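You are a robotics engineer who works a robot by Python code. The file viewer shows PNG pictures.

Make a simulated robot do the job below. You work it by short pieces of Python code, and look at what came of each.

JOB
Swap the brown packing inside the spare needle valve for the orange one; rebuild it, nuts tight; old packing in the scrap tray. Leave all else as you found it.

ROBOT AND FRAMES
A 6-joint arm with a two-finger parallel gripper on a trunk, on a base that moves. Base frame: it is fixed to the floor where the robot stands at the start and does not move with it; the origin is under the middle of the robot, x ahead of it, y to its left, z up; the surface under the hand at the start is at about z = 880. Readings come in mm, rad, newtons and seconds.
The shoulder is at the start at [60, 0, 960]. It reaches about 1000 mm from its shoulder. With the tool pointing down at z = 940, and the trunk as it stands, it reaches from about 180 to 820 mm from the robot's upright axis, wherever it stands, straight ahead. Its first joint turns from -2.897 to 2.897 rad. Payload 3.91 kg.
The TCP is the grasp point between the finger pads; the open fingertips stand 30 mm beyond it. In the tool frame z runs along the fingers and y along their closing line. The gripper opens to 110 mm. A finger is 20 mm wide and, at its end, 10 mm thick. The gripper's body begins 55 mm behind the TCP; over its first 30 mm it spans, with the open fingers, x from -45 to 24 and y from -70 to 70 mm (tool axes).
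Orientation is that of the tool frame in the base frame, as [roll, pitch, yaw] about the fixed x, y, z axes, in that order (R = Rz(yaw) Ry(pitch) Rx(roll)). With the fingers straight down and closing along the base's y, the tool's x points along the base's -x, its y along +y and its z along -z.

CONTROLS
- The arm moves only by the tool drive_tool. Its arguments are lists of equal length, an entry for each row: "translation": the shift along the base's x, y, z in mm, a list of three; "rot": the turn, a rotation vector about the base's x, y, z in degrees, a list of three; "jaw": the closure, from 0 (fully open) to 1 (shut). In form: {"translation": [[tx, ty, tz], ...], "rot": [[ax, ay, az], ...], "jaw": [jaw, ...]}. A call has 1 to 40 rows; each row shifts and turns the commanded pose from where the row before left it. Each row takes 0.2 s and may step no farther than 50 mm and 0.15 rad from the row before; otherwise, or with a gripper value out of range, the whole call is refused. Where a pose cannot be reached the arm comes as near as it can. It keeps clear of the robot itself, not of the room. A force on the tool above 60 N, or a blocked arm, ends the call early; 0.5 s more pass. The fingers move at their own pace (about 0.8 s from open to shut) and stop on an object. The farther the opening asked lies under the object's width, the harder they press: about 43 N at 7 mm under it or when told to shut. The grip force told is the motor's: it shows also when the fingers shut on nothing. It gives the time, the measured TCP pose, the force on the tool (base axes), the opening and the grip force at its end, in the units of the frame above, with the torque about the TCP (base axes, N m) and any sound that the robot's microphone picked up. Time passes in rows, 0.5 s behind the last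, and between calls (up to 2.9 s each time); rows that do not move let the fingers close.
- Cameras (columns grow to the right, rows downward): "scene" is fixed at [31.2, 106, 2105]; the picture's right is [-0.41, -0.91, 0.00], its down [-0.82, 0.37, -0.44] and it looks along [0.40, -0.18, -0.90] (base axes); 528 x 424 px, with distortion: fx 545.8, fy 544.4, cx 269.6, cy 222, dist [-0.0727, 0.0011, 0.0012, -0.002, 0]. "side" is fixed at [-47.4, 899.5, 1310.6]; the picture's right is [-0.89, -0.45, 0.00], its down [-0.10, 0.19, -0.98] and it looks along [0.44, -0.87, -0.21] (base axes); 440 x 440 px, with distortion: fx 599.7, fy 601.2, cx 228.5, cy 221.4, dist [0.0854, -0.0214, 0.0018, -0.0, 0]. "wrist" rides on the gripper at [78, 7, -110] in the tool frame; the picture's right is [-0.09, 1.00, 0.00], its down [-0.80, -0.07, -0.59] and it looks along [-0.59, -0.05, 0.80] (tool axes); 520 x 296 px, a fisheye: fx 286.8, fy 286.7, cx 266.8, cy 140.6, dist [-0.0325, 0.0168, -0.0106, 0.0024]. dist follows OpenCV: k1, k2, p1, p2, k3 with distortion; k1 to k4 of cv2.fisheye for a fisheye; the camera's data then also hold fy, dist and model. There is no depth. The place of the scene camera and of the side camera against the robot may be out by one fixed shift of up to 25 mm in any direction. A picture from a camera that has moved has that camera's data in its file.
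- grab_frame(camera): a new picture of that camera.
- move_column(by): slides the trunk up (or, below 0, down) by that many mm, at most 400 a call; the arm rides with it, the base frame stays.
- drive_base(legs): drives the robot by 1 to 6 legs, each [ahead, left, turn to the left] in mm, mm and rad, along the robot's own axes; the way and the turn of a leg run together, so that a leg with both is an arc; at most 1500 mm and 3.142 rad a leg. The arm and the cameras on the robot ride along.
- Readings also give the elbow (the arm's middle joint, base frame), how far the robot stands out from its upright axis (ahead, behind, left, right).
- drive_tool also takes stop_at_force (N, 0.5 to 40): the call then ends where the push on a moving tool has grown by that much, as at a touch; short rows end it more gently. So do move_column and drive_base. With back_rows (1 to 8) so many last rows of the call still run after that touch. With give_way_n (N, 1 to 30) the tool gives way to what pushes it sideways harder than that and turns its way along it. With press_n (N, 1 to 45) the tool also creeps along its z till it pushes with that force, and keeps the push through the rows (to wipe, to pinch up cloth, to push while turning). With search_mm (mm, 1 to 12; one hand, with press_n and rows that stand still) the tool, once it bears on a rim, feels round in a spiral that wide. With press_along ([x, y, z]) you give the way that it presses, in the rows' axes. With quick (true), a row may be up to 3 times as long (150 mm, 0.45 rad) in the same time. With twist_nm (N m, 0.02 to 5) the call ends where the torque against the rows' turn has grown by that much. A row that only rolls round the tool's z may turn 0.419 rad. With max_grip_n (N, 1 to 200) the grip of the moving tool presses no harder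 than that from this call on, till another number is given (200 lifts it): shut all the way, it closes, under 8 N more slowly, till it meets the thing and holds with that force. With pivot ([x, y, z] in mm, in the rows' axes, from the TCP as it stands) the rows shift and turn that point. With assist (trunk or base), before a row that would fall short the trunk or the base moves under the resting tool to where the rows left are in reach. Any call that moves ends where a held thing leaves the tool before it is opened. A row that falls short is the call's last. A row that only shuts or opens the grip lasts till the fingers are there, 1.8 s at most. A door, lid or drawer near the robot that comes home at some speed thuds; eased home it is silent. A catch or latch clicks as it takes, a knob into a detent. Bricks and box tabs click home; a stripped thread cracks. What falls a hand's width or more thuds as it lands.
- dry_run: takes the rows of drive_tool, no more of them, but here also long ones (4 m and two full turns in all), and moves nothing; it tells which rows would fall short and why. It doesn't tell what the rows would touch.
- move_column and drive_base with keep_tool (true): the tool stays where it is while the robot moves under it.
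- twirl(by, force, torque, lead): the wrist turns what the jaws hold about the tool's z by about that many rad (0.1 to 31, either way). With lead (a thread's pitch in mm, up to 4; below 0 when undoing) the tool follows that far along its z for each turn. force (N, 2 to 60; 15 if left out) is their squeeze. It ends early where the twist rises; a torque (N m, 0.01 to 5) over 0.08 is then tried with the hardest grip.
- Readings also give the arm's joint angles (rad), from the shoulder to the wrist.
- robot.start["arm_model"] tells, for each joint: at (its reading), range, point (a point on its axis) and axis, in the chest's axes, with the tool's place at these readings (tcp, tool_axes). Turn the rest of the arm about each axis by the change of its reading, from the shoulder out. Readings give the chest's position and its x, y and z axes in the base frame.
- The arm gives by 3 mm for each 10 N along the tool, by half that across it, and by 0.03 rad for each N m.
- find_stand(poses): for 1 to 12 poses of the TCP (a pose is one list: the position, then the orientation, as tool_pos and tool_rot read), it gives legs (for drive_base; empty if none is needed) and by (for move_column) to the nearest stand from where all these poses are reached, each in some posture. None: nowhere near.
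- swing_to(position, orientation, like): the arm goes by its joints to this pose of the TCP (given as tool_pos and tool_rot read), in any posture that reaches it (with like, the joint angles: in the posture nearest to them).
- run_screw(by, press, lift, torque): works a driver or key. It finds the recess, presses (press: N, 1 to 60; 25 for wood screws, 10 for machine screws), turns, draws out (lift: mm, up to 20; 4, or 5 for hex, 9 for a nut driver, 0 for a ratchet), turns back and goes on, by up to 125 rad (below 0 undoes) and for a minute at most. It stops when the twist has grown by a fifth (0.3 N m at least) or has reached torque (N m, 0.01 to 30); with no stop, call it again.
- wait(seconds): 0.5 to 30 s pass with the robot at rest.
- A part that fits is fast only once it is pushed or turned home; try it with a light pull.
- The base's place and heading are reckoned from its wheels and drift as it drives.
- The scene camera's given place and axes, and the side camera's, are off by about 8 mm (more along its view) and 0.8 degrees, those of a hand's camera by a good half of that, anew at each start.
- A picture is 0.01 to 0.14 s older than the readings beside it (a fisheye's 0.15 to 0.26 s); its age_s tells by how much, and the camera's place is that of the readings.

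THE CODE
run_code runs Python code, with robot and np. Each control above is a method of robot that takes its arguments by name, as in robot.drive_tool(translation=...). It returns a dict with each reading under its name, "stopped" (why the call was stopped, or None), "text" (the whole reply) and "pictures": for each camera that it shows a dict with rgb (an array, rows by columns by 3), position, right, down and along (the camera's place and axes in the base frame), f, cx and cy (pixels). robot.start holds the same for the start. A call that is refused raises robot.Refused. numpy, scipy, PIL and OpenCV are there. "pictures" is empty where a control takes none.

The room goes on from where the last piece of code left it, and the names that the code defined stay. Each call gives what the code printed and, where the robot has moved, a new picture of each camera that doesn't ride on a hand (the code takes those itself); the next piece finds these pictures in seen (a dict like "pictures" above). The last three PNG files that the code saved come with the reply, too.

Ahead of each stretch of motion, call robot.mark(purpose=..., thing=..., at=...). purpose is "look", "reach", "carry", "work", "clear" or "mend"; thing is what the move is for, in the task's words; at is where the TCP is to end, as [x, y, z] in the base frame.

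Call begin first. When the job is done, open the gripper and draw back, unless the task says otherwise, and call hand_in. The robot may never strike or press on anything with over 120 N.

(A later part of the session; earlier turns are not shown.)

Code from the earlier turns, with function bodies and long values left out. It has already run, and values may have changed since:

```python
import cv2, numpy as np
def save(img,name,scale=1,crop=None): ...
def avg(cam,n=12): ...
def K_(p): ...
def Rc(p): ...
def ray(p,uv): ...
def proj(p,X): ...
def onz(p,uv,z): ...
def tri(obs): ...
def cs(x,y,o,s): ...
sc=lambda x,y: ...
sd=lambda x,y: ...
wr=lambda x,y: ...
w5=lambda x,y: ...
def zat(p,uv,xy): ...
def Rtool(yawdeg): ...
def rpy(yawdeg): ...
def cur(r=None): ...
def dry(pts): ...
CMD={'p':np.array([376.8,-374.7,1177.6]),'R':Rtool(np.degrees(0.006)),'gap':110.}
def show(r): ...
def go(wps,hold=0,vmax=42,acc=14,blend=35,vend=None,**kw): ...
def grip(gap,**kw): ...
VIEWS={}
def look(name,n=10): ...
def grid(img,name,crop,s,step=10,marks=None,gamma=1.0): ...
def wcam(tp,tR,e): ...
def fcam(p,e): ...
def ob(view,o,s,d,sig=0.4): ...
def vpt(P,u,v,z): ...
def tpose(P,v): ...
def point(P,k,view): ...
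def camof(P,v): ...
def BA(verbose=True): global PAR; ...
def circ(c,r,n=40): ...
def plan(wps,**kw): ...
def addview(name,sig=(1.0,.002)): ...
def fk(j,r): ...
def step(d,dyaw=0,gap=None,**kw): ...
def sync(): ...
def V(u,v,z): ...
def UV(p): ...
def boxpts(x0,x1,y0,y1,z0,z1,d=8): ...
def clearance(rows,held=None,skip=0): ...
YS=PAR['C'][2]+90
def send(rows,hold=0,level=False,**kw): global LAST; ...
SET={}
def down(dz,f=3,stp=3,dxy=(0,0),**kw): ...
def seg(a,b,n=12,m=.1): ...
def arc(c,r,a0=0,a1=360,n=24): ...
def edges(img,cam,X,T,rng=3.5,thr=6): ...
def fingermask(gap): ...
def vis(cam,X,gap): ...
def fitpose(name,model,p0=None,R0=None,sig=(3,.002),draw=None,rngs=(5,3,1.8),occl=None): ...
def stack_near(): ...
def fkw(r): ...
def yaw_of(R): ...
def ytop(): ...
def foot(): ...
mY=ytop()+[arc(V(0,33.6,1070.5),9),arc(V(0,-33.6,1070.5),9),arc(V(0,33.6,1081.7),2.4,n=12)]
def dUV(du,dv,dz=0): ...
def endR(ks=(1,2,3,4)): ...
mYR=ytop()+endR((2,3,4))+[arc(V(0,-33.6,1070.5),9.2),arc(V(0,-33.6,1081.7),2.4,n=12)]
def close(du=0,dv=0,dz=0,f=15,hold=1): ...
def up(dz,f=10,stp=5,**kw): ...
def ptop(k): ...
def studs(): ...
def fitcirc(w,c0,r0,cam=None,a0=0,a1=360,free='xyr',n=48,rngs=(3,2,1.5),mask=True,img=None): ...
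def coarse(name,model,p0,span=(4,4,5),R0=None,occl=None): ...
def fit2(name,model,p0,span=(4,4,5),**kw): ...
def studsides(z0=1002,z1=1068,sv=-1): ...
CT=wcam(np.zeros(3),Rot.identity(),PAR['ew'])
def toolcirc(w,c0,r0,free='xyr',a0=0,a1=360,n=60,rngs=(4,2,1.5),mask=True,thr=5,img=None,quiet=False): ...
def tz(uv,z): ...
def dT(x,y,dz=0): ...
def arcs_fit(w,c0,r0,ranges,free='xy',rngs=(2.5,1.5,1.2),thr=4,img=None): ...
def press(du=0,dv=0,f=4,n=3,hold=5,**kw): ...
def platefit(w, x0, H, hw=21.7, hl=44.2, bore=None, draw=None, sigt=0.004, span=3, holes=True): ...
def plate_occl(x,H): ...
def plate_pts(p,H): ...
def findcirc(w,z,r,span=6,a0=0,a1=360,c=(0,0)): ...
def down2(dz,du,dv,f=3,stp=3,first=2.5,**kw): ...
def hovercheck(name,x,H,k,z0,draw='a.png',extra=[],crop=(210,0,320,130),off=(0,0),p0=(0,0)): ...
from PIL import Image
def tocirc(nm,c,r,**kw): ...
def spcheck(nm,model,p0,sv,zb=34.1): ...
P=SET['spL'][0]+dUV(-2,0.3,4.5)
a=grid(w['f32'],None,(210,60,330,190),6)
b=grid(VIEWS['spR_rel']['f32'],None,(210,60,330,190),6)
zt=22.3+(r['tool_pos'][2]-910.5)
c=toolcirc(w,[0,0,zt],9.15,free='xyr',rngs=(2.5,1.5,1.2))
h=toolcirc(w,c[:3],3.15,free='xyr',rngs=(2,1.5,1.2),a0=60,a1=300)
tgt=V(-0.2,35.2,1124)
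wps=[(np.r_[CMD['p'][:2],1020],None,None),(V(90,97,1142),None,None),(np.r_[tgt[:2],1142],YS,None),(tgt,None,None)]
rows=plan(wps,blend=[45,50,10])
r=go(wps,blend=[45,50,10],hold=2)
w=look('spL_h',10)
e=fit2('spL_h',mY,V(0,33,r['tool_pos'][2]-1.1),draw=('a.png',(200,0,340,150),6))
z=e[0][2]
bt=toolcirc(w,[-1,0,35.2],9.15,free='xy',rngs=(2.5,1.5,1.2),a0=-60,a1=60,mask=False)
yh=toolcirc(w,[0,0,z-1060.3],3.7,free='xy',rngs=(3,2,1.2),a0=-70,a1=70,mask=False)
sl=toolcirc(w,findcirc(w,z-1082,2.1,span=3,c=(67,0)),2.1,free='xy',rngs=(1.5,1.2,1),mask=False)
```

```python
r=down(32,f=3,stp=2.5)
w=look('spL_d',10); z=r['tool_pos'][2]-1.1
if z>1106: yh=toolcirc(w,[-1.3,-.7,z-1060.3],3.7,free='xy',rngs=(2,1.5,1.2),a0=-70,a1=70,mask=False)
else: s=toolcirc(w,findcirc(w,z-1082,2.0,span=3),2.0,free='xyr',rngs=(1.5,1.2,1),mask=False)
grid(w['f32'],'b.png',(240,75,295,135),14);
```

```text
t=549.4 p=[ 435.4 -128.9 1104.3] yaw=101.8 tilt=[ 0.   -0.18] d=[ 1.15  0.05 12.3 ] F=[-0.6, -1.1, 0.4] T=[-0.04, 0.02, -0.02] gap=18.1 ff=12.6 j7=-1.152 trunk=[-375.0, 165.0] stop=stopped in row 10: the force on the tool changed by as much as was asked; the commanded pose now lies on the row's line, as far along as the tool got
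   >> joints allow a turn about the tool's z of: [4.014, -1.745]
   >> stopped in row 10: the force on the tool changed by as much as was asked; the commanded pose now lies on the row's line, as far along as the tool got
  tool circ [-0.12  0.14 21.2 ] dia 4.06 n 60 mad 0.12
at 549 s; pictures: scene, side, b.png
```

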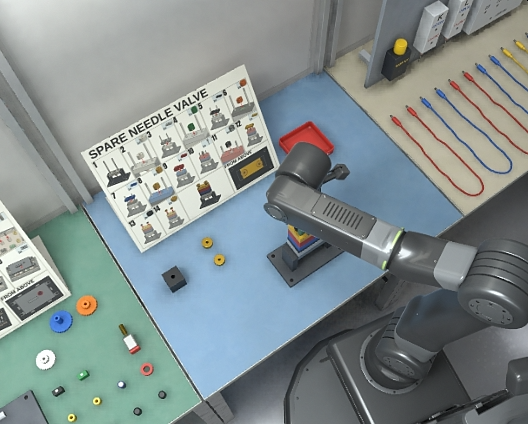

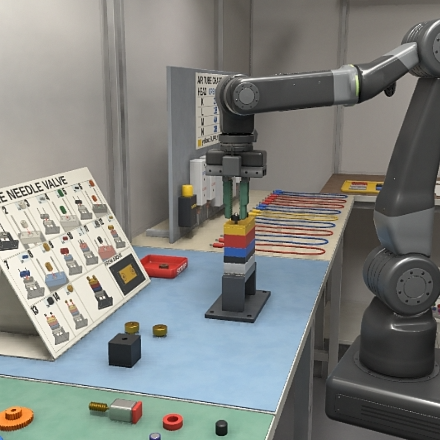

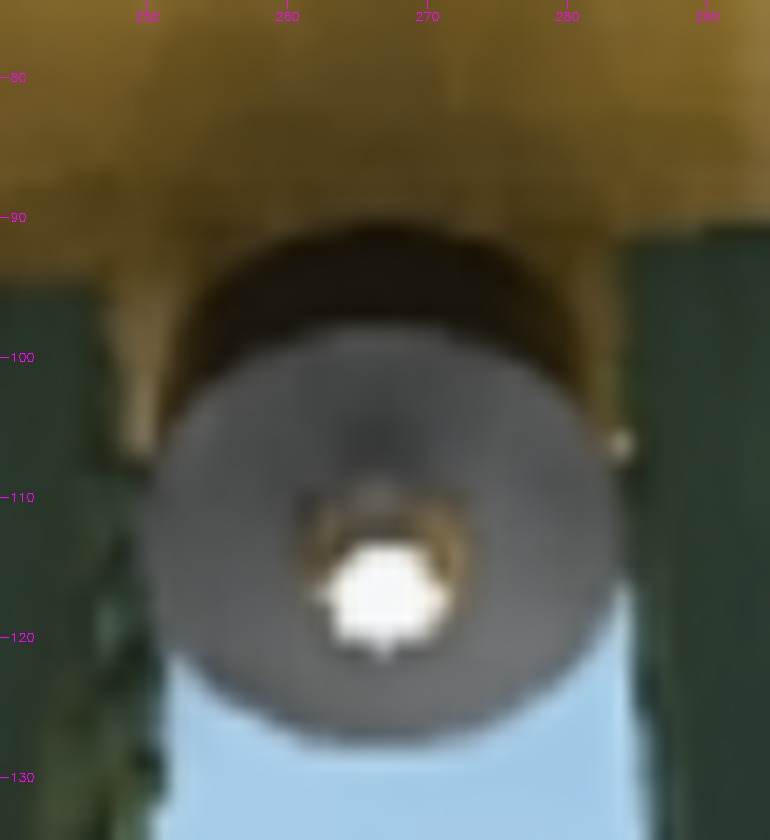

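```python
r=press(-0.1,-0.6,f=2,n=3,hold=4)
if r['mean force'][2]<1.2:
    r=down(r['tool_pos'][2]-1092,f=3,stp=2.5)
w=look('spL_d2',10); z=r['tool_pos'][2]-1.1
s=toolcirc(w,findcirc(w,z-1082,2.0,span=3),2.0,free='xyr',rngs=(1.5,1.2,1),mask=False)
grid(w['f32'],'b.png',(240,75,295,135),14);
```

```text
t=551.1 p=[ 435.3 -130.1 1100.3] yaw=101.8 tilt=[-0.02 -0.06] d=[ 1.02 -0.54 -4.  ] F=[0.9, 0.3, 0.3] T=[0.01, 0.02, -0.03] gap=18.1 ff=12.8 j7=-1.157 trunk=[-375.0, 165.0] stop=None
   >> mean force: [0.02, -0.33, -0.02]
   >> joints allow a turn about the tool's z of: [4.014, -1.745]
t=552.4 p=[ 435.4 -130.1 1096.9] yaw=101.8 tilt=[-0.02 -0.06] d=[ 1.12 -0.54  4.9 ] F=[0.7, -0.1, 0.9] T=[0.0, 0.0, 0.02] gap=18.1 ff=13.1 j7=-1.155 trunk=[-375.0, 165.0] stop=stopped in row 3: the force on the tool changed by as much as was asked; the commanded pose now lies on the row's line, as far along as the tool got
   >> joints allow a turn about the tool's z of: [4.014, -1.745]
   >> stopped in row 3: the force on the tool changed by as much as was asked; the commanded pose now lies on the row's line, as far along as the tool got
  tool circ [-1.51 -0.05 13.8 ] dia 3.99 n 60 mad 0.14
at 552 s; pictures: scene, side, b.png
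```

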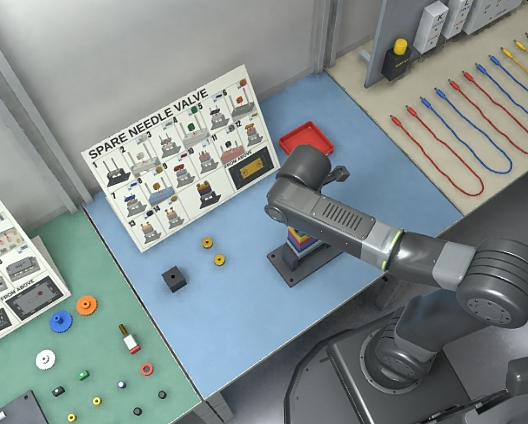

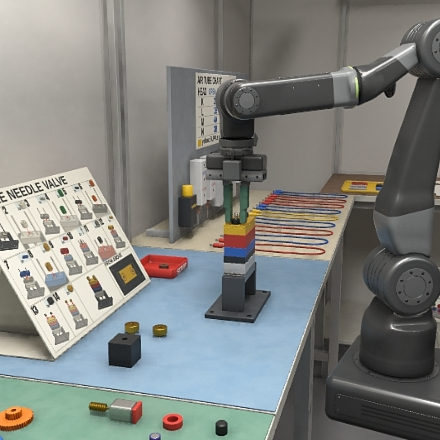

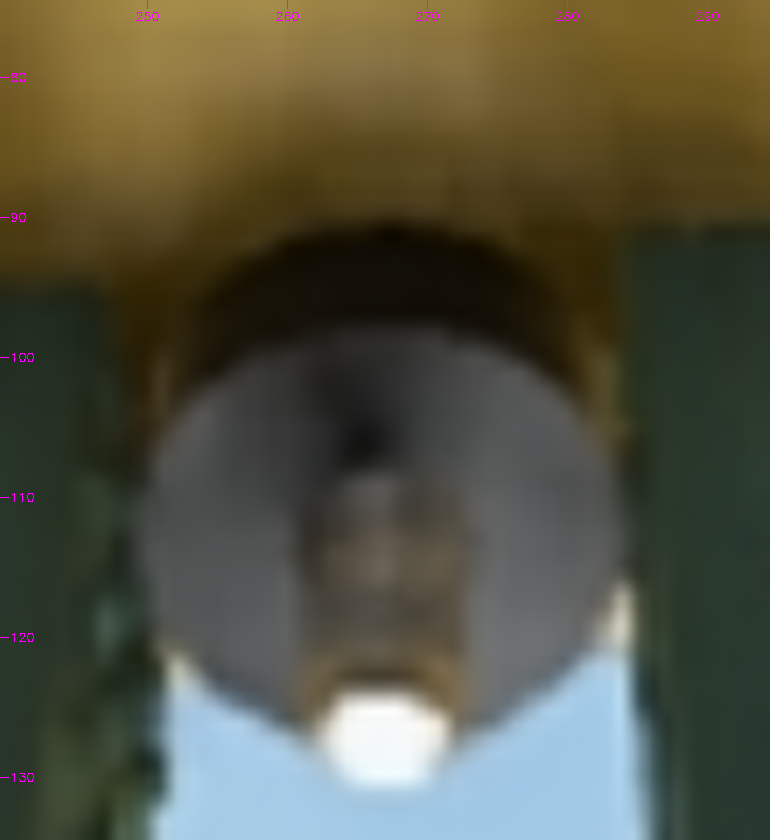

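```python
robot.mark(purpose='clear',thing='spacer',at=[float(a) for a in np.r_[CMD['p'][:2],1138]])
grip(39)
w=look('spL_rel',6)
P=SET['nutR'][0]+dUV(-1,0,2.5)
robot.mark(purpose='reach',thing='nut',at=[float(a) for a in P])
wps=[(np.r_[CMD['p'][:2],1140],None,None),(V(72,130,1140),None,None),(np.r_[P[:2],1000],None,None),(P,None,None)]
rows=plan(wps,blend=[16,55,40]); clearance(rows)
print(np.round(np.c_[UV(rows[:,:3]),rows[:,3:]],0))
r=go(wps,blend=[16,55,40],hold=3)
w=look('nutR_p',8)
a=grid(w['f32'],None,(210,60,330,190),6); b=grid(VIEWS['nutR_set']['f32'],None,(210,60,330,190),6); print(VIEWS['nutR_set']['cmd'],VIEWS['nutR_set']['gap'],VIEWS['nutR_set']['meas'][0])
Image.fromarray(np.hstack([a,b])).save('a.png')
grid(VIEWS['spL_rel']['f32'],'b.png',(210,40,330,170),6)
for nm,z in(('nutR_set',18.5),('nutR_p',18.5+r['tool_pos'][2]-913)):
    c=toolcirc(VIEWS[nm],findcirc(VIEWS[nm],z,12.7,span=4),12.7,free='xyr',rngs=(2.5,1.5,1.2)); h=toolcirc(VIEWS[nm],c[:3],3.2,free='xyr',rngs=(2,1.5,1.2),a0=60,a1=300)
```

```text
t=553.1 p=[ 435.4 -129.8 1096.7] yaw=101.8 tilt=[ 0.   -0.18] d=[ 1.12 -0.24 -0.2 ] F=[0.0, -0.5, 0.5] T=[0.01, 0.02, 0.0] gap=39.5 ff=0.0 j7=-1.155 trunk=[-375.0, 165.0] stop=None
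   >> mean force: [-0.05, -0.22, 0.12]
   >> joints allow a turn about the tool's z of: [4.014, -1.745]
  clr ('fing', 'valve') [0, 14, 24, 35, 60, 83, 100, 116, 124, 125, 125, 125]
  clr ('fing', 'smalls') [212, 232, 228, 217, 200, 169, 131, 93, 52, 18, 0, 0]
[[  -0.   35. 1107.  102.   39.]
 [   0.   35. 1130.  102.   39.]
 [  20.   61. 1140.  102.   39.]
 [  45.   94. 1139.  102.   39.]
 [  68.  126. 1126.  102.   39.]
 [  82.  148. 1094.  102.   39.]
 [  91.  163. 1057.  102.   39.]
 [  99.  177. 1018.  102.   39.]
 [ 103.  185.  978.  102.   39.]
 [ 103.  186.  943.  102.   39.]
 [ 103.  186.  922.  102.   39.]
 [ 103.  186.  916.  102.   39.]]
rows 12
t=557.0 p=[506.3  37.8 915. ] yaw=101.8 tilt=[ 0.   -0.18] d=[ 1.48 -1.6  -0.5 ] F=[-0.6, 0.4, -0.6] T=[0.0, -0.02, -0.04] gap=39.5 ff=0.0 j7=-0.955 trunk=[-375.0, 165.0] stop=None
   >> mean force: [0.1, 0.28, -0.16]
   >> joints allow a turn about the tool's z of: [3.84, -1.92]
(array([505.3,  39.8, 913. ]), np.float64(102.02044408269497)) 25.9 [505.3  39.8 913. ]
  tool circ [-0.72 -0.05 18.5 ] dia 25.34 n 32 mad 0.19
  tool circ [-0.73  0.03 18.5 ] dia 7.10 n 60 mad 0.14
  tool circ [-1.01 -0.18 20.5 ] dia 24.95 n 60 mad 0.18
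  tool circ [-1.2  -0.26 20.5 ] dia 6.89 n 60 mad 0.09
at 557 s; pictures: scene, side, a.png, b.png
```

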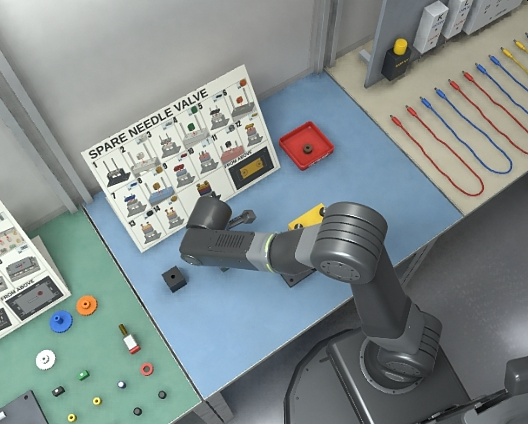

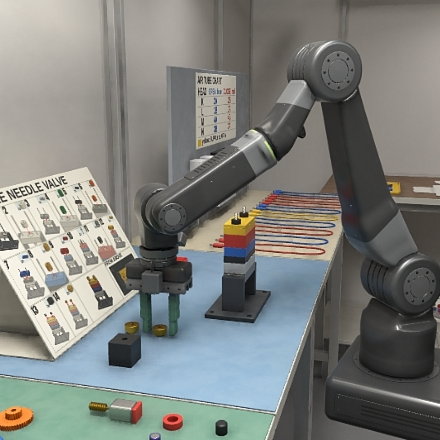

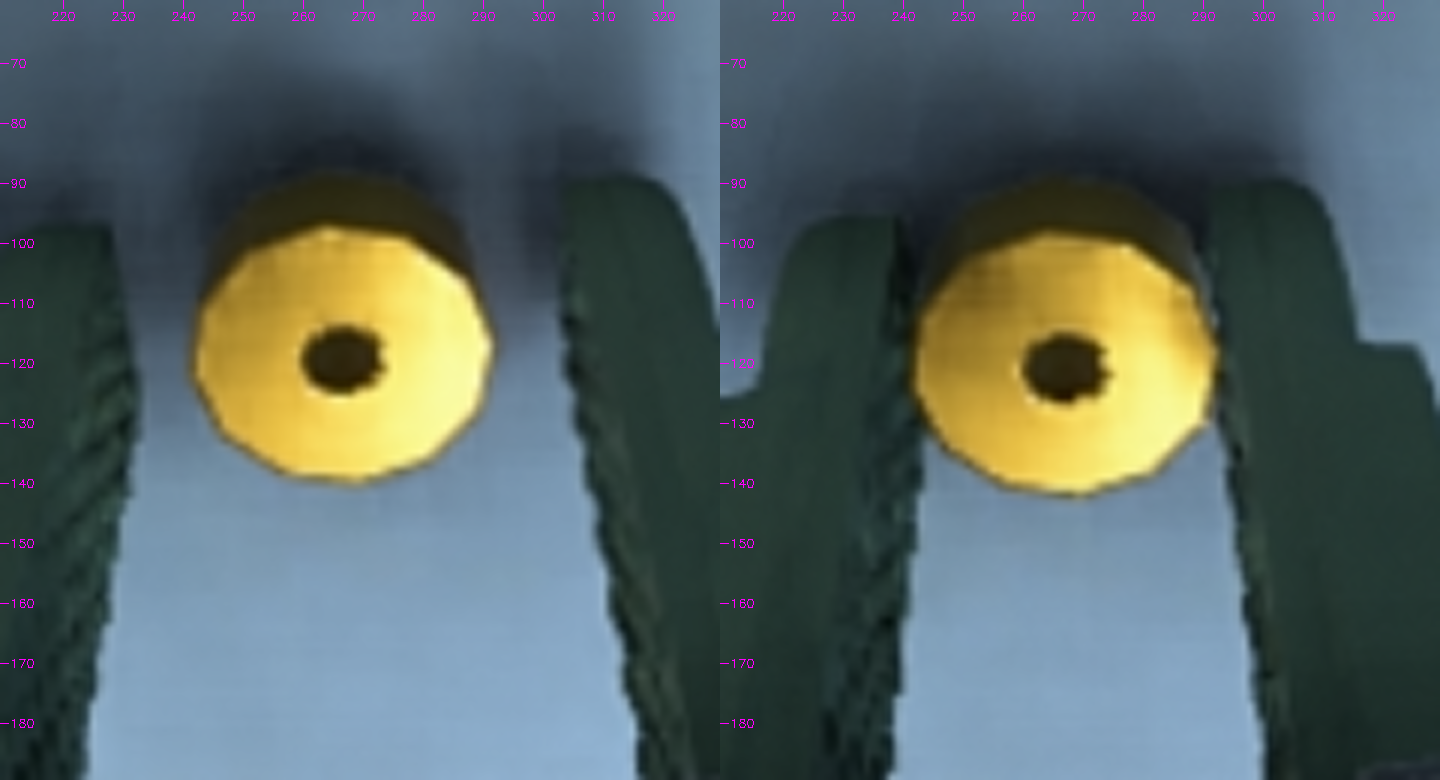

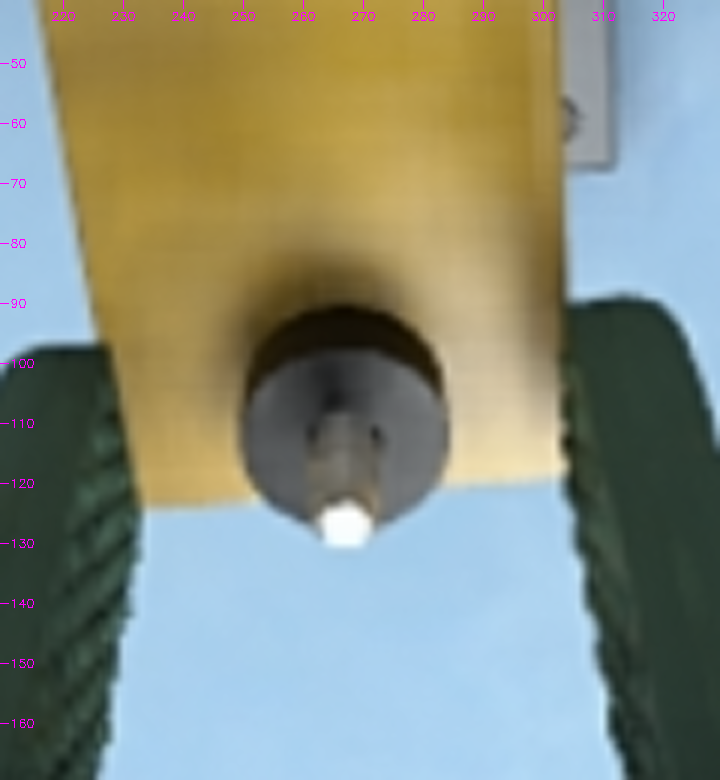

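```python
r=close(0,0,0,f=20,hold=2)
w=look('nutR_p2',8); zt=18.5+r['tool_pos'][2]-913; print(zt)
c=toolcirc(w,findcirc(w,zt,12.7,span=3),12.7,free='xyr',rngs=(2.5,1.5,1.2)); h=toolcirc(w,c[:3],3.4,free='xyr',rngs=(2,1.5,1.2))
bt=toolcirc(w,[c[0],c[1],zt+14],12.7,free='xy',rngs=(2.5,1.5,1.2),a0=-60,a1=60,mask=False,thr=2)
grid(w['f32'],'a.png',(225,75,310,150),9,marks=[(proj(CT,arc(q[:3],q[3],0,360,40)[0]),(255,0,255)) for q in(c,h,bt)]);
for nm in ('atR','atR2','atR3','atR4','atL','atL2','atL3','atL4','atL5'):
    ww=VIEWS[nm]; print(nm,UV(ww['cmd'][0]),ww['cmd'][1],ww['gap'],UV(ww['meas'][0]),UV(ww['est'][0]) if 'est' in ww else None)
```

```text
t=558.7 p=[506.7  37.2 915.2] yaw=101.8 tilt=[-0.02 -0.06] d=[ 1.88 -2.2  -0.3 ] F=[-1.0, 0.0, 3.2] T=[-0.01, 0.02, -0.01] gap=26.3 ff=20.6 j7=-0.956 trunk=[-375.0, 165.0] stop=None
   >> mean force: [-0.31, -0.15, 0.55]
   >> joints allow a turn about the tool's z of: [3.84, -1.92]
20.700000000000045
  tool circ [-1.27  0.15 20.7 ] dia 24.81 n 36 mad 0.18
  tool circ [-1.33  0.17 20.7 ] dia 6.96 n 60 mad 0.13
  tool circ [-2.86  0.19 34.7 ] dia 25.40 n 56 mad 0.25
atR [   0.04  -32.33 1103.5 ] 10.8 38.0 [   1.55  -32.95 1103.8 ] [   0.76  -32.31 1104.8 ]
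atR2 [  -0.79  -33.38 1102.5 ] 10.8 33.8 [  -0.09  -33.94 1103.4 ] [  -0.45  -33.74 1101.54]
atR3 [  -0.79  -33.38 1105.5 ] 12.4 41.2 [  -0.    -33.04 1105.3 ] [   0.21  -33.19 1104.02]
atR4 [  -0.79  -33.38 1102.5 ] 10.8 26.3 [   0.53  -33.45 1113.3 ] None
atL [  -0.06   33.57 1103.3 ] 11.799999999999999 38.3 [  -0.12   33.39 1102.8 ] [  -1.21   31.93 1100.98]
atL2 [   2.01   35.33 1104.1 ] 11.799999999999997 33.9 [   0.5    36.33 1101.6 ] [   0.8    34.82 1101.53]
atL3 [   1.71   34.88 1105.8 ] 11.799999999999995 33.9 [   1.78   35.14 1104.3 ] [   0.17   34.26 1102.38]
atL4 [   1.71   34.88 1105.8 ] 11.799999999999995 40.8 [   0.4    34.41 1106.  ] None
atL5 [   1.71   34.88 1105.8 ] 11.799999999999995 26.1 [   0.44   34.09 1112.8 ] None
at 559 s; pictures: scene, side, a.png
```

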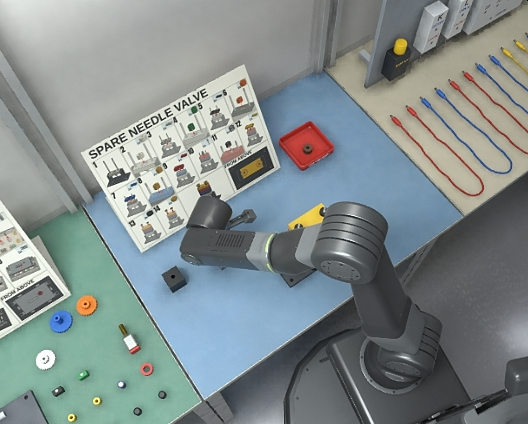

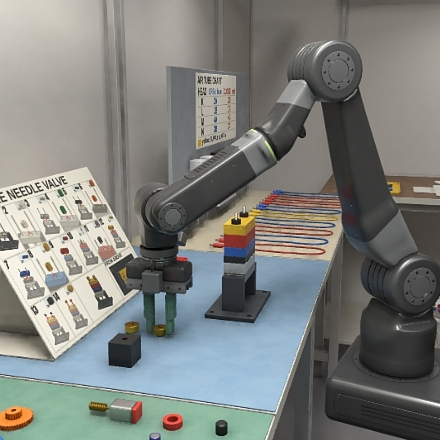

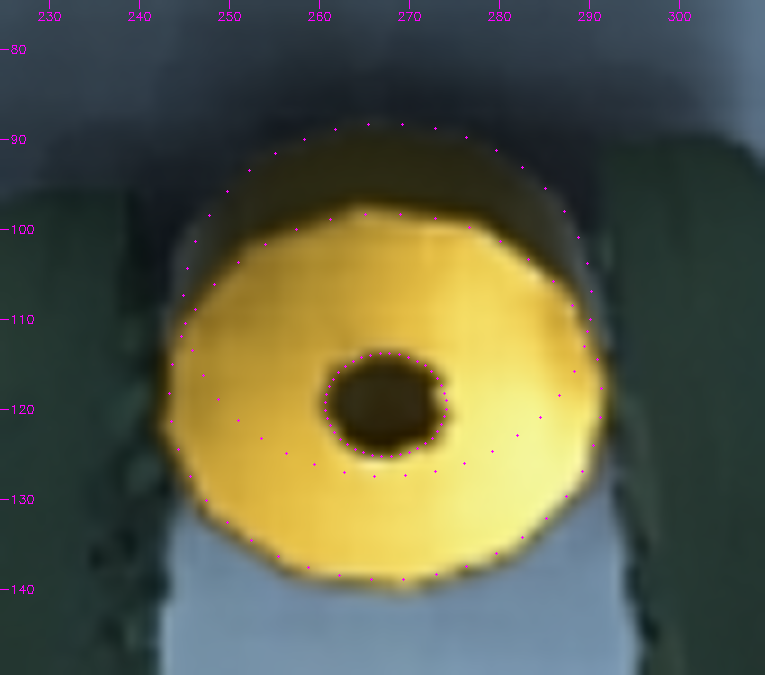

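```python
tgt=V(-0.5,-32.4,1126)
robot.mark(purpose='carry',thing='nut',at=[float(a) for a in V(0,-34.5,1111)])
wps=[(np.r_[CMD['p'][:2],1020],None,None),(V(72,75,1145),None,None),(np.r_[tgt[:2],1145],YS,None),(tgt,None,None)]
rows=plan(wps,blend=[45,50,10]); clearance(rows,held=boxpts(-13,13,-13,13,20,36))
print(np.round(np.c_[UV(rows[:,:3]),rows[:,3:]],0))
r=go(wps,blend=[45,50,10],hold=3)
w=look('nutR_h',10)
mN=endR((1,2,3,4))+ptop(1)+[arc(V(0,33.6,1082),2.1,n=12),arc(V(0,-33.6,1060.5),9.15,n=24)]
e=fit2('nutR_h',mYR,V(0,-35,r['tool_pos'][2]-1.1),draw=('a.png',(200,30,340,200),6))
z=e[0][2]
c=toolcirc(w,[-1.6,0,21.3],12.7,free='xyr',rngs=(2.5,1.5,1.2)); h=toolcirc(w,c[:3],3.4,free='xyr',rngs=(2,1.5,1.2),a0=90,a1=270)
print('nut-stud',UV(e[0]+e[1].apply([c[0],c[1],36]))-[0,-33.6,1082])
sl=toolcirc(w,findcirc(w,z-1082,2.1,span=3,c=(-68,0)),2.1,free='xy',rngs=(1.5,1.2,1),mask=False); print('stud L',UV(e[0]+e[1].apply(sl[:3])))
grid(w['f32'],'b.png',(230,65,305,150),10);
```

```text
clr ('fing', 'valve') [129, 129, 128, 119, 97, 70, 49, 31, 25, 23, 23, 10, 4]
  clr ('fing', 'smalls') [0, 16, 52, 91, 124, 153, 184, 211, 231, 249, 268, 266, 261]
[[ 103.  186.  925.  102.    0.]
 [ 103.  186.  948.  102.    0.]
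 [ 103.  185.  984.  102.    0.]
 [ 101.  176. 1022.  102.    0.]
 [  94.  154. 1055.  102.    0.]
 [  87.  128. 1085.  102.    0.]
 [  80.  102. 1114.  102.    0.]
 [  67.   72. 1136.  102.    0.]
 [  47.   38. 1145.  102.    0.]
 [  25.    5. 1145.  102.    0.]
 [   6.  -23. 1145.  102.    0.]
 [  -0.  -32. 1133.  102.    0.]
 [  -0.  -32. 1126.  102.    0.]]
rows 13
t=562.6 p=[ 450.4 -195.5 1127.6] yaw=101.8 tilt=[-0.02 -0.06] d=[ 2.62 -0.32  1.6 ] F=[0.1, -0.5, -0.6] T=[0.0, 0.03, 0.0] gap=26.3 ff=21.4 j7=-1.36 trunk=[-375.0, 165.0] stop=None
   >> mean force: [-0.03, 0.21, -0.58]
   >> joints allow a turn about the tool's z of: [4.363, -1.571]
nutR_h est [ 449.13 -196.49 1125.12] uv [   0.56  -33.96 1125.12] +- [0.15 0.21 0.3 ] est-cmd [ 1.35 -1.31 -0.88] yaw 101.89 tilt [0.01 0.07] n 103 mad 0.18
  tool circ [-1.62  0.12 21.3 ] dia 24.57 n 36 mad 0.13
  tool circ [-1.99  0.08 21.3 ] dia 6.46 n 60 mad 0.11
nut-stud [0.45 1.31 7.12]
  tool circ [-67.07   0.76  43.12] dia 4.20 n 60 mad 0.14
stud L [  -0.3    33.16 1082.08]
at 563 s; pictures: scene, side, a.png, b.png
```

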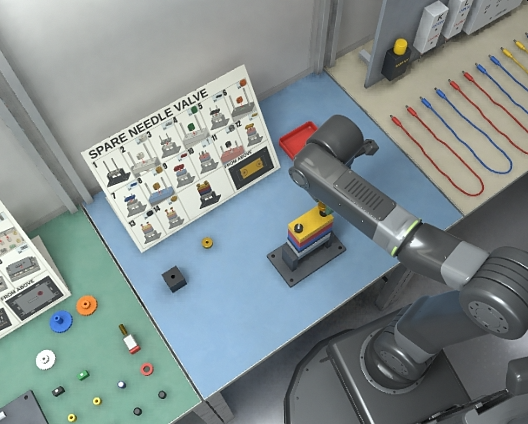

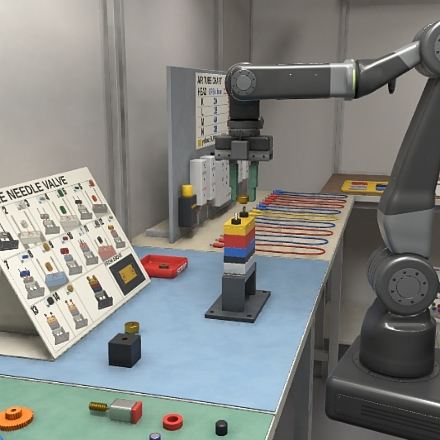

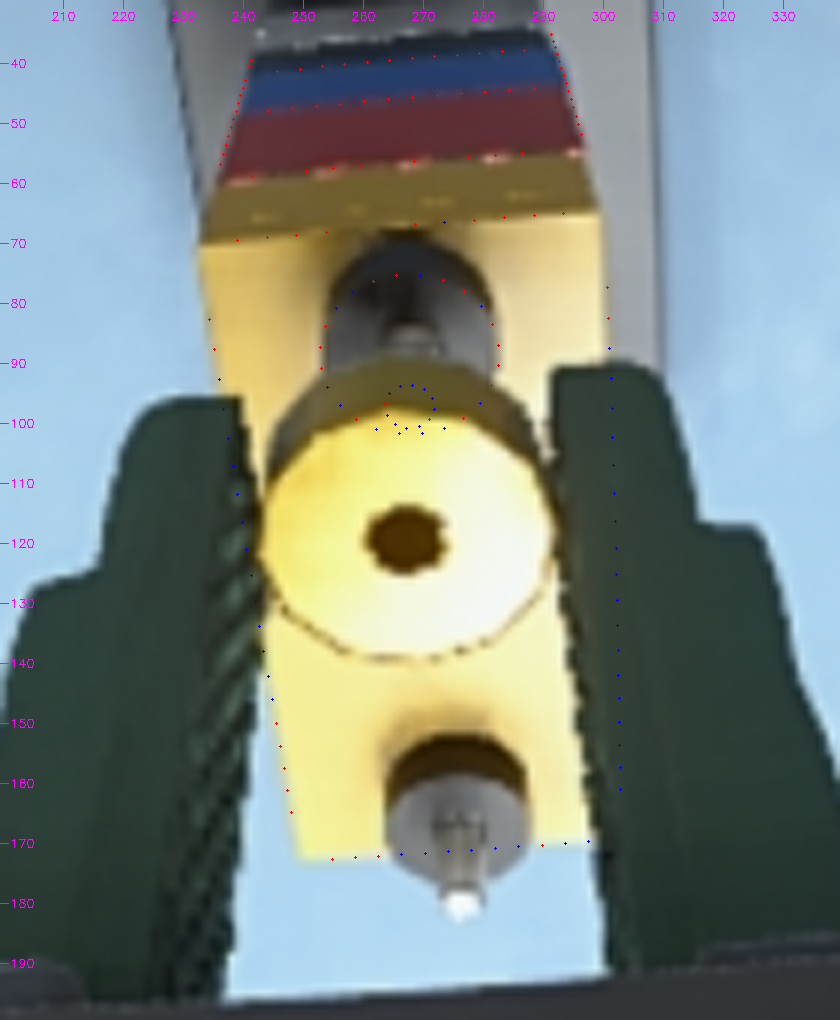

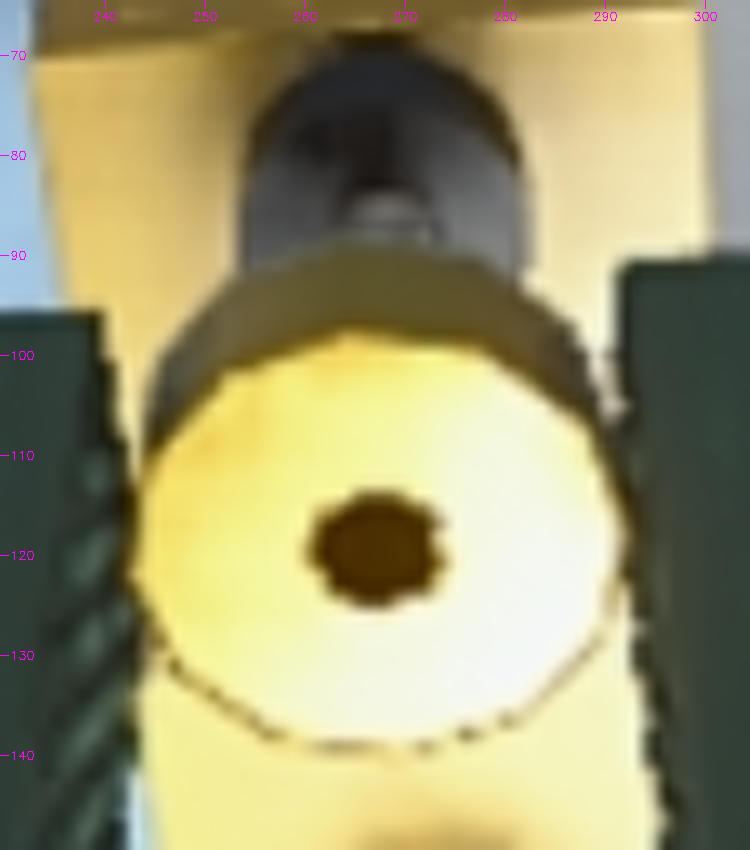

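```python
r=down2(22,-0.5,-0.6,f=3,stp=2.5)
w=look('nutR_d',10)
e=fit2('nutR_d',mYR,V(0,-35,r['tool_pos'][2]-1.1),draw=('a.png',(200,30,340,200),6))
z=e[0][2]
c=toolcirc(w,[-1.6,0,21.3],12.7,free='xyr',rngs=(2.5,1.5,1.2)); h=toolcirc(w,c[:3],3.4,free='xyr',rngs=(2,1.5,1.2),a0=90,a1=270)
print('nut-stud',UV(e[0]+e[1].apply([c[0],c[1],36]))-[0,-33.6,1082])
sl=toolcirc(w,findcirc(w,z-1082,2.1,span=3,c=(-68,0)),2.1,free='xy',rngs=(1.5,1.2,1),mask=False); print('stud L',UV(e[0]+e[1].apply(sl[:3])))
grid(w['f32'],'b.png',(230,65,305,150),10);
```

```text
t=564.1 p=[ 450.2 -197.2 1121.1] yaw=101.8 tilt=[-0.02 -0.06] d=[ 2.79 -1.33 17.1 ] F=[0.2, 0.1, 1.8] T=[-0.02, -0.01, 0.02] gap=26.3 ff=20.4 j7=-1.36 trunk=[-375.0, 165.0] stop=stopped in row 5: the force on the tool changed by as much as was asked; the commanded pose now lies on the row's line, as far along as the tool got
   >> joints allow a turn about the tool's z of: [4.363, -1.571]
   >> stopped in row 5: the force on the tool changed by as much as was asked; the commanded pose now lies on the row's line, as far along as the tool got
nutR_d est [ 448.6  -196.05 1118.71] uv [   0.12  -33.41 1118.71] +- [0.16 0.24 0.4 ] est-cmd [ 1.19 -0.18 -2.39] yaw 101.84 tilt [0.03 0.02] n 98 mad 0.20
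  tool circ [-1.64  0.11 21.3 ] dia 24.59 n 36 mad 0.11
  tool circ [-1.98  0.08 21.3 ] dia 6.49 n 60 mad 0.12
nut-stud [0.03 1.83 0.71]
  tool circ [-66.77   0.34  36.71] dia 4.20 n 60 mad 0.12
stud L [  -0.25   33.36 1082.01]
at 564 s; pictures: scene, side, a.png, b.png
```

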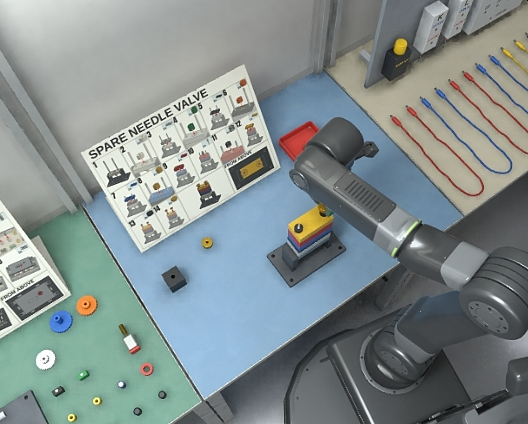

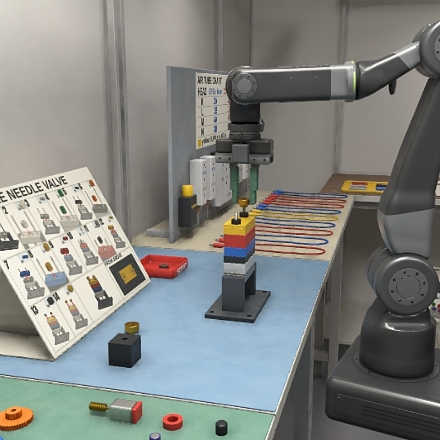

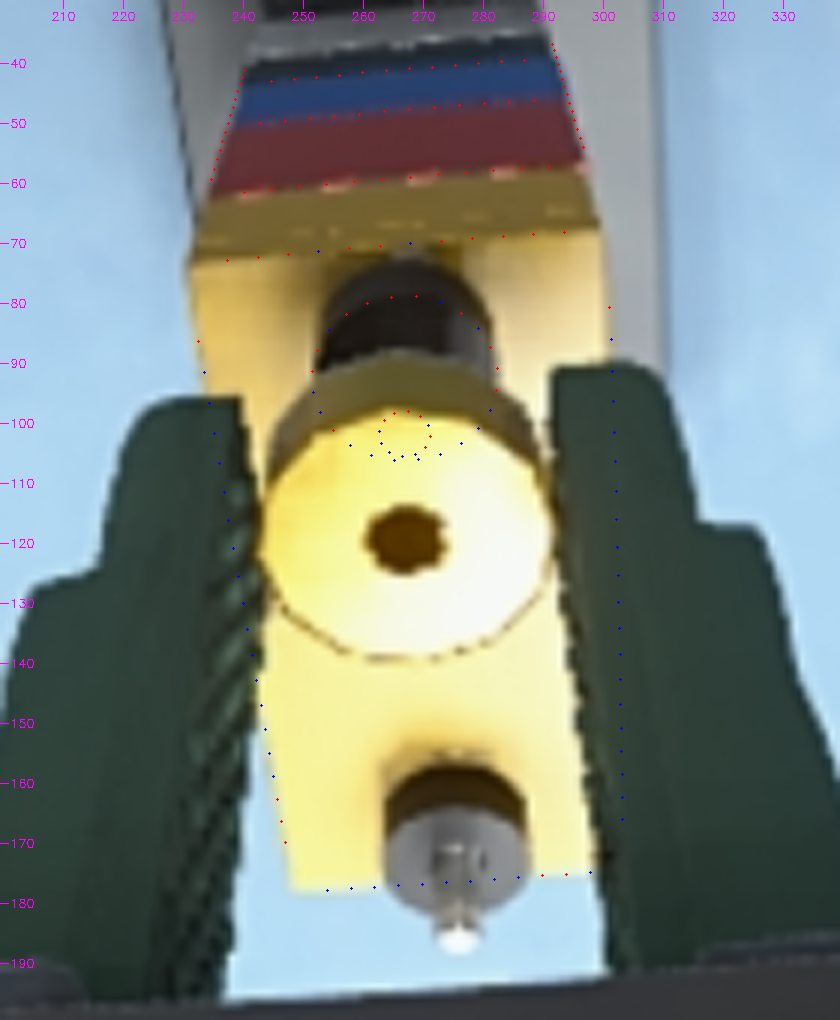

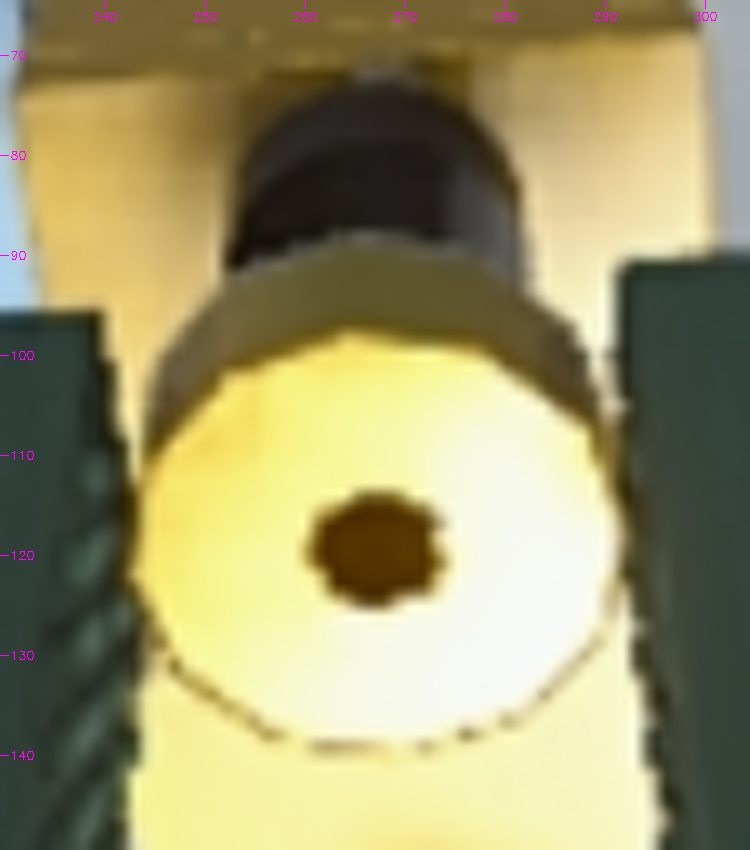

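```python
r=press(0,-1.8,f=2,n=4,hold=4)
if r['mean force'][2]<0.6:
    r=down(r['tool_pos'][2]-1104,f=3,stp=2.5)
def nutcheck(nm,model,p0,sv=-1,zt=22):
    w=look(nm,10); e=fit2(nm,model,p0,draw=('a.png',(200,30,340,200),6)); z=e[0][2]
    c=toolcirc(w,findcirc(w,zt,12.5,span=3,c=(-1,0)),12.5,free='xyr',rngs=(2.5,1.5,1.2)); h=toolcirc(w,c[:3],3.3,free='xyr',rngs=(2,1.5,1.2))
    print('nut top-stud',UV(e[0]+e[1].apply(c[:3]))-[0,sv*33.6,0])
    if sv<0: sl=toolcirc(w,findcirc(w,z-1082,2.1,span=3,c=(-68,0)),2.1,free='xy',rngs=(1.5,1.2,1),mask=False); print('stud L',UV(e[0]+e[1].apply(sl[:3])))
    grid(w['f32'],'b.png',(230,65,305,150),10); return w,e
w,e=nutcheck('nutR_d2',mYR,V(0,-35.5,r['tool_pos'][2]-2.2))
```

```text
t=566.0 p=[ 449.7 -197.7 1116.7] yaw=101.8 tilt=[-0.02 -0.06] d=[ 1.92 -0.07 -4.4 ] F=[-0.5, 0.1, -0.7] T=[0.0, 0.03, -0.01] gap=26.3 ff=21.1 j7=-1.365 trunk=[-375.0, 165.0] stop=None
   >> mean force: [-0.02, -0.25, -0.62]
   >> joints allow a turn about the tool's z of: [4.363, -1.571]
t=567.3 p=[ 449.5 -197.6 1111.5] yaw=101.8 tilt=[-0.02 -0.06] d=[1.72 0.03 7.5 ] F=[0.5, 0.4, 0.5] T=[0.02, 0.02, -0.01] gap=26.3 ff=20.8 j7=-1.365 trunk=[-375.0, 165.0] stop=stopped in row 4: the force on the tool changed by as much as was asked; the commanded pose now lies on the row's line, as far along as the tool got
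   >> joints allow a turn about the tool's z of: [4.363, -1.571]
   >> stopped in row 4: the force on the tool changed by as much as was asked; the commanded pose now lies on the row's line, as far along as the tool got
nutR_d2 est [ 448.69 -198.46 1111.28] uv [  -0.28  -35.8  1111.28] +- [0.17 0.34 0.61] est-cmd [ 0.9  -0.83 -0.22] yaw 101.80 tilt [0.01 0.  ] n 85 mad 0.17
  tool circ [-2.06  0.08 22.  ] dia 24.70 n 36 mad 0.13
  tool circ [-2.16  0.11 22.  ] dia 6.97 n 60 mad 0.15
nut top-stud [  -0.36   -0.13 1089.28]
  tool circ [-65.12  -4.36  29.28] dia 4.20 n 32 mad 0.20
stud L [   4.08   29.32 1082.  ]
at 567 s; pictures: scene, side, a.png, b.png
```

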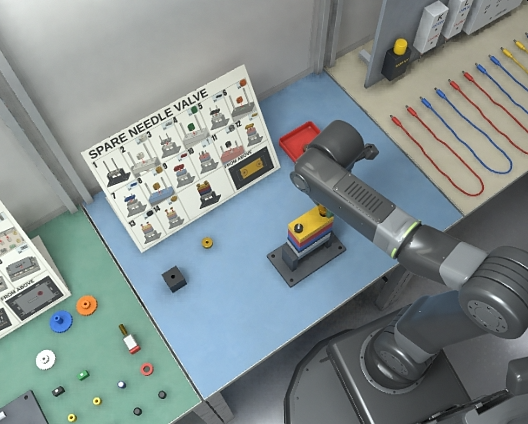

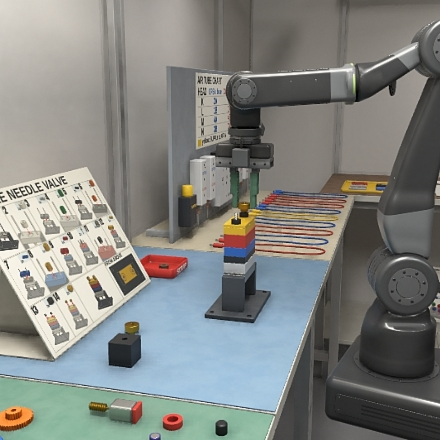

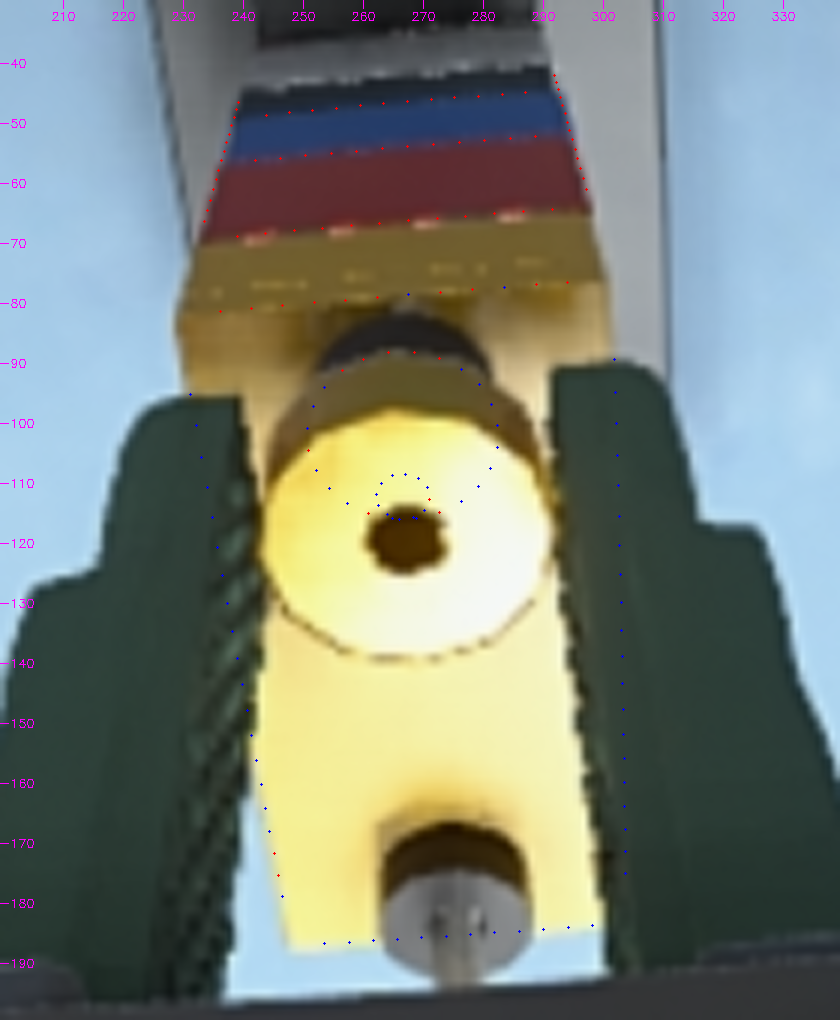

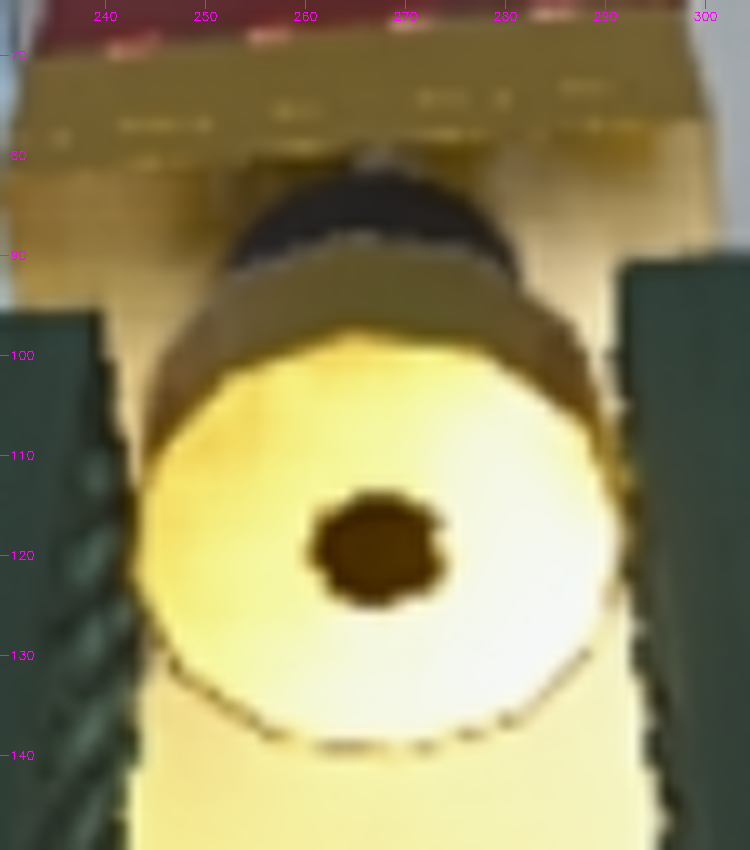

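```python
robot.mark(purpose='work',thing='nut',at=[float(a) for a in V(0,-33.6,1104)])
y=yaw_of(CMD['R']); p=CMD['p'].copy(); q=p+dUV(0.3,1.2,-3)
r=send([np.r_[p,y,34],np.r_[p,y,34],np.r_[p,y,34],np.r_[(p+q)/2,y,34],np.r_[q,y,34]],hold=2)
w,e=nutcheck('nutR_c',mYR,V(0,-33.6,1108.3),zt=19)
```

```text
t=569.3 p=[ 449.2 -196.5 1108.6] yaw=101.8 tilt=[-0.02 -0.06] d=[ 1.37 -0.1   0.1 ] F=[0.3, 0.3, -0.2] T=[0.0, 0.0, 0.02] gap=34.4 ff=0.0 j7=-1.361 trunk=[-375.0, 165.0] stop=None
   >> mean force: [-0.17, -0.03, 0.16]
   >> joints allow a turn about the tool's z of: [4.363, -1.571]
nutR_c est [ 448.1  -196.86 1107.45] uv [  -0.54  -34.11 1107.45] +- [0.29 0.33 0.58] est-cmd [ 0.27 -0.47 -1.05] yaw 101.95 tilt [0.29 0.01] n 94 mad 0.23
  tool circ [-0.71  0.2  19.  ] dia 24.65 n 55 mad 0.13
  tool circ [-0.87  0.16 19.  ] dia 6.90 n 60 mad 0.12
nut top-stud [  -0.64    0.18 1088.45]
  tool circ [-64.79  -3.03  25.45] dia 4.20 n 19 mad 0.21
stud L [   2.45   30.66 1081.95]
at 569 s; pictures: scene, side, a.png, b.png
```

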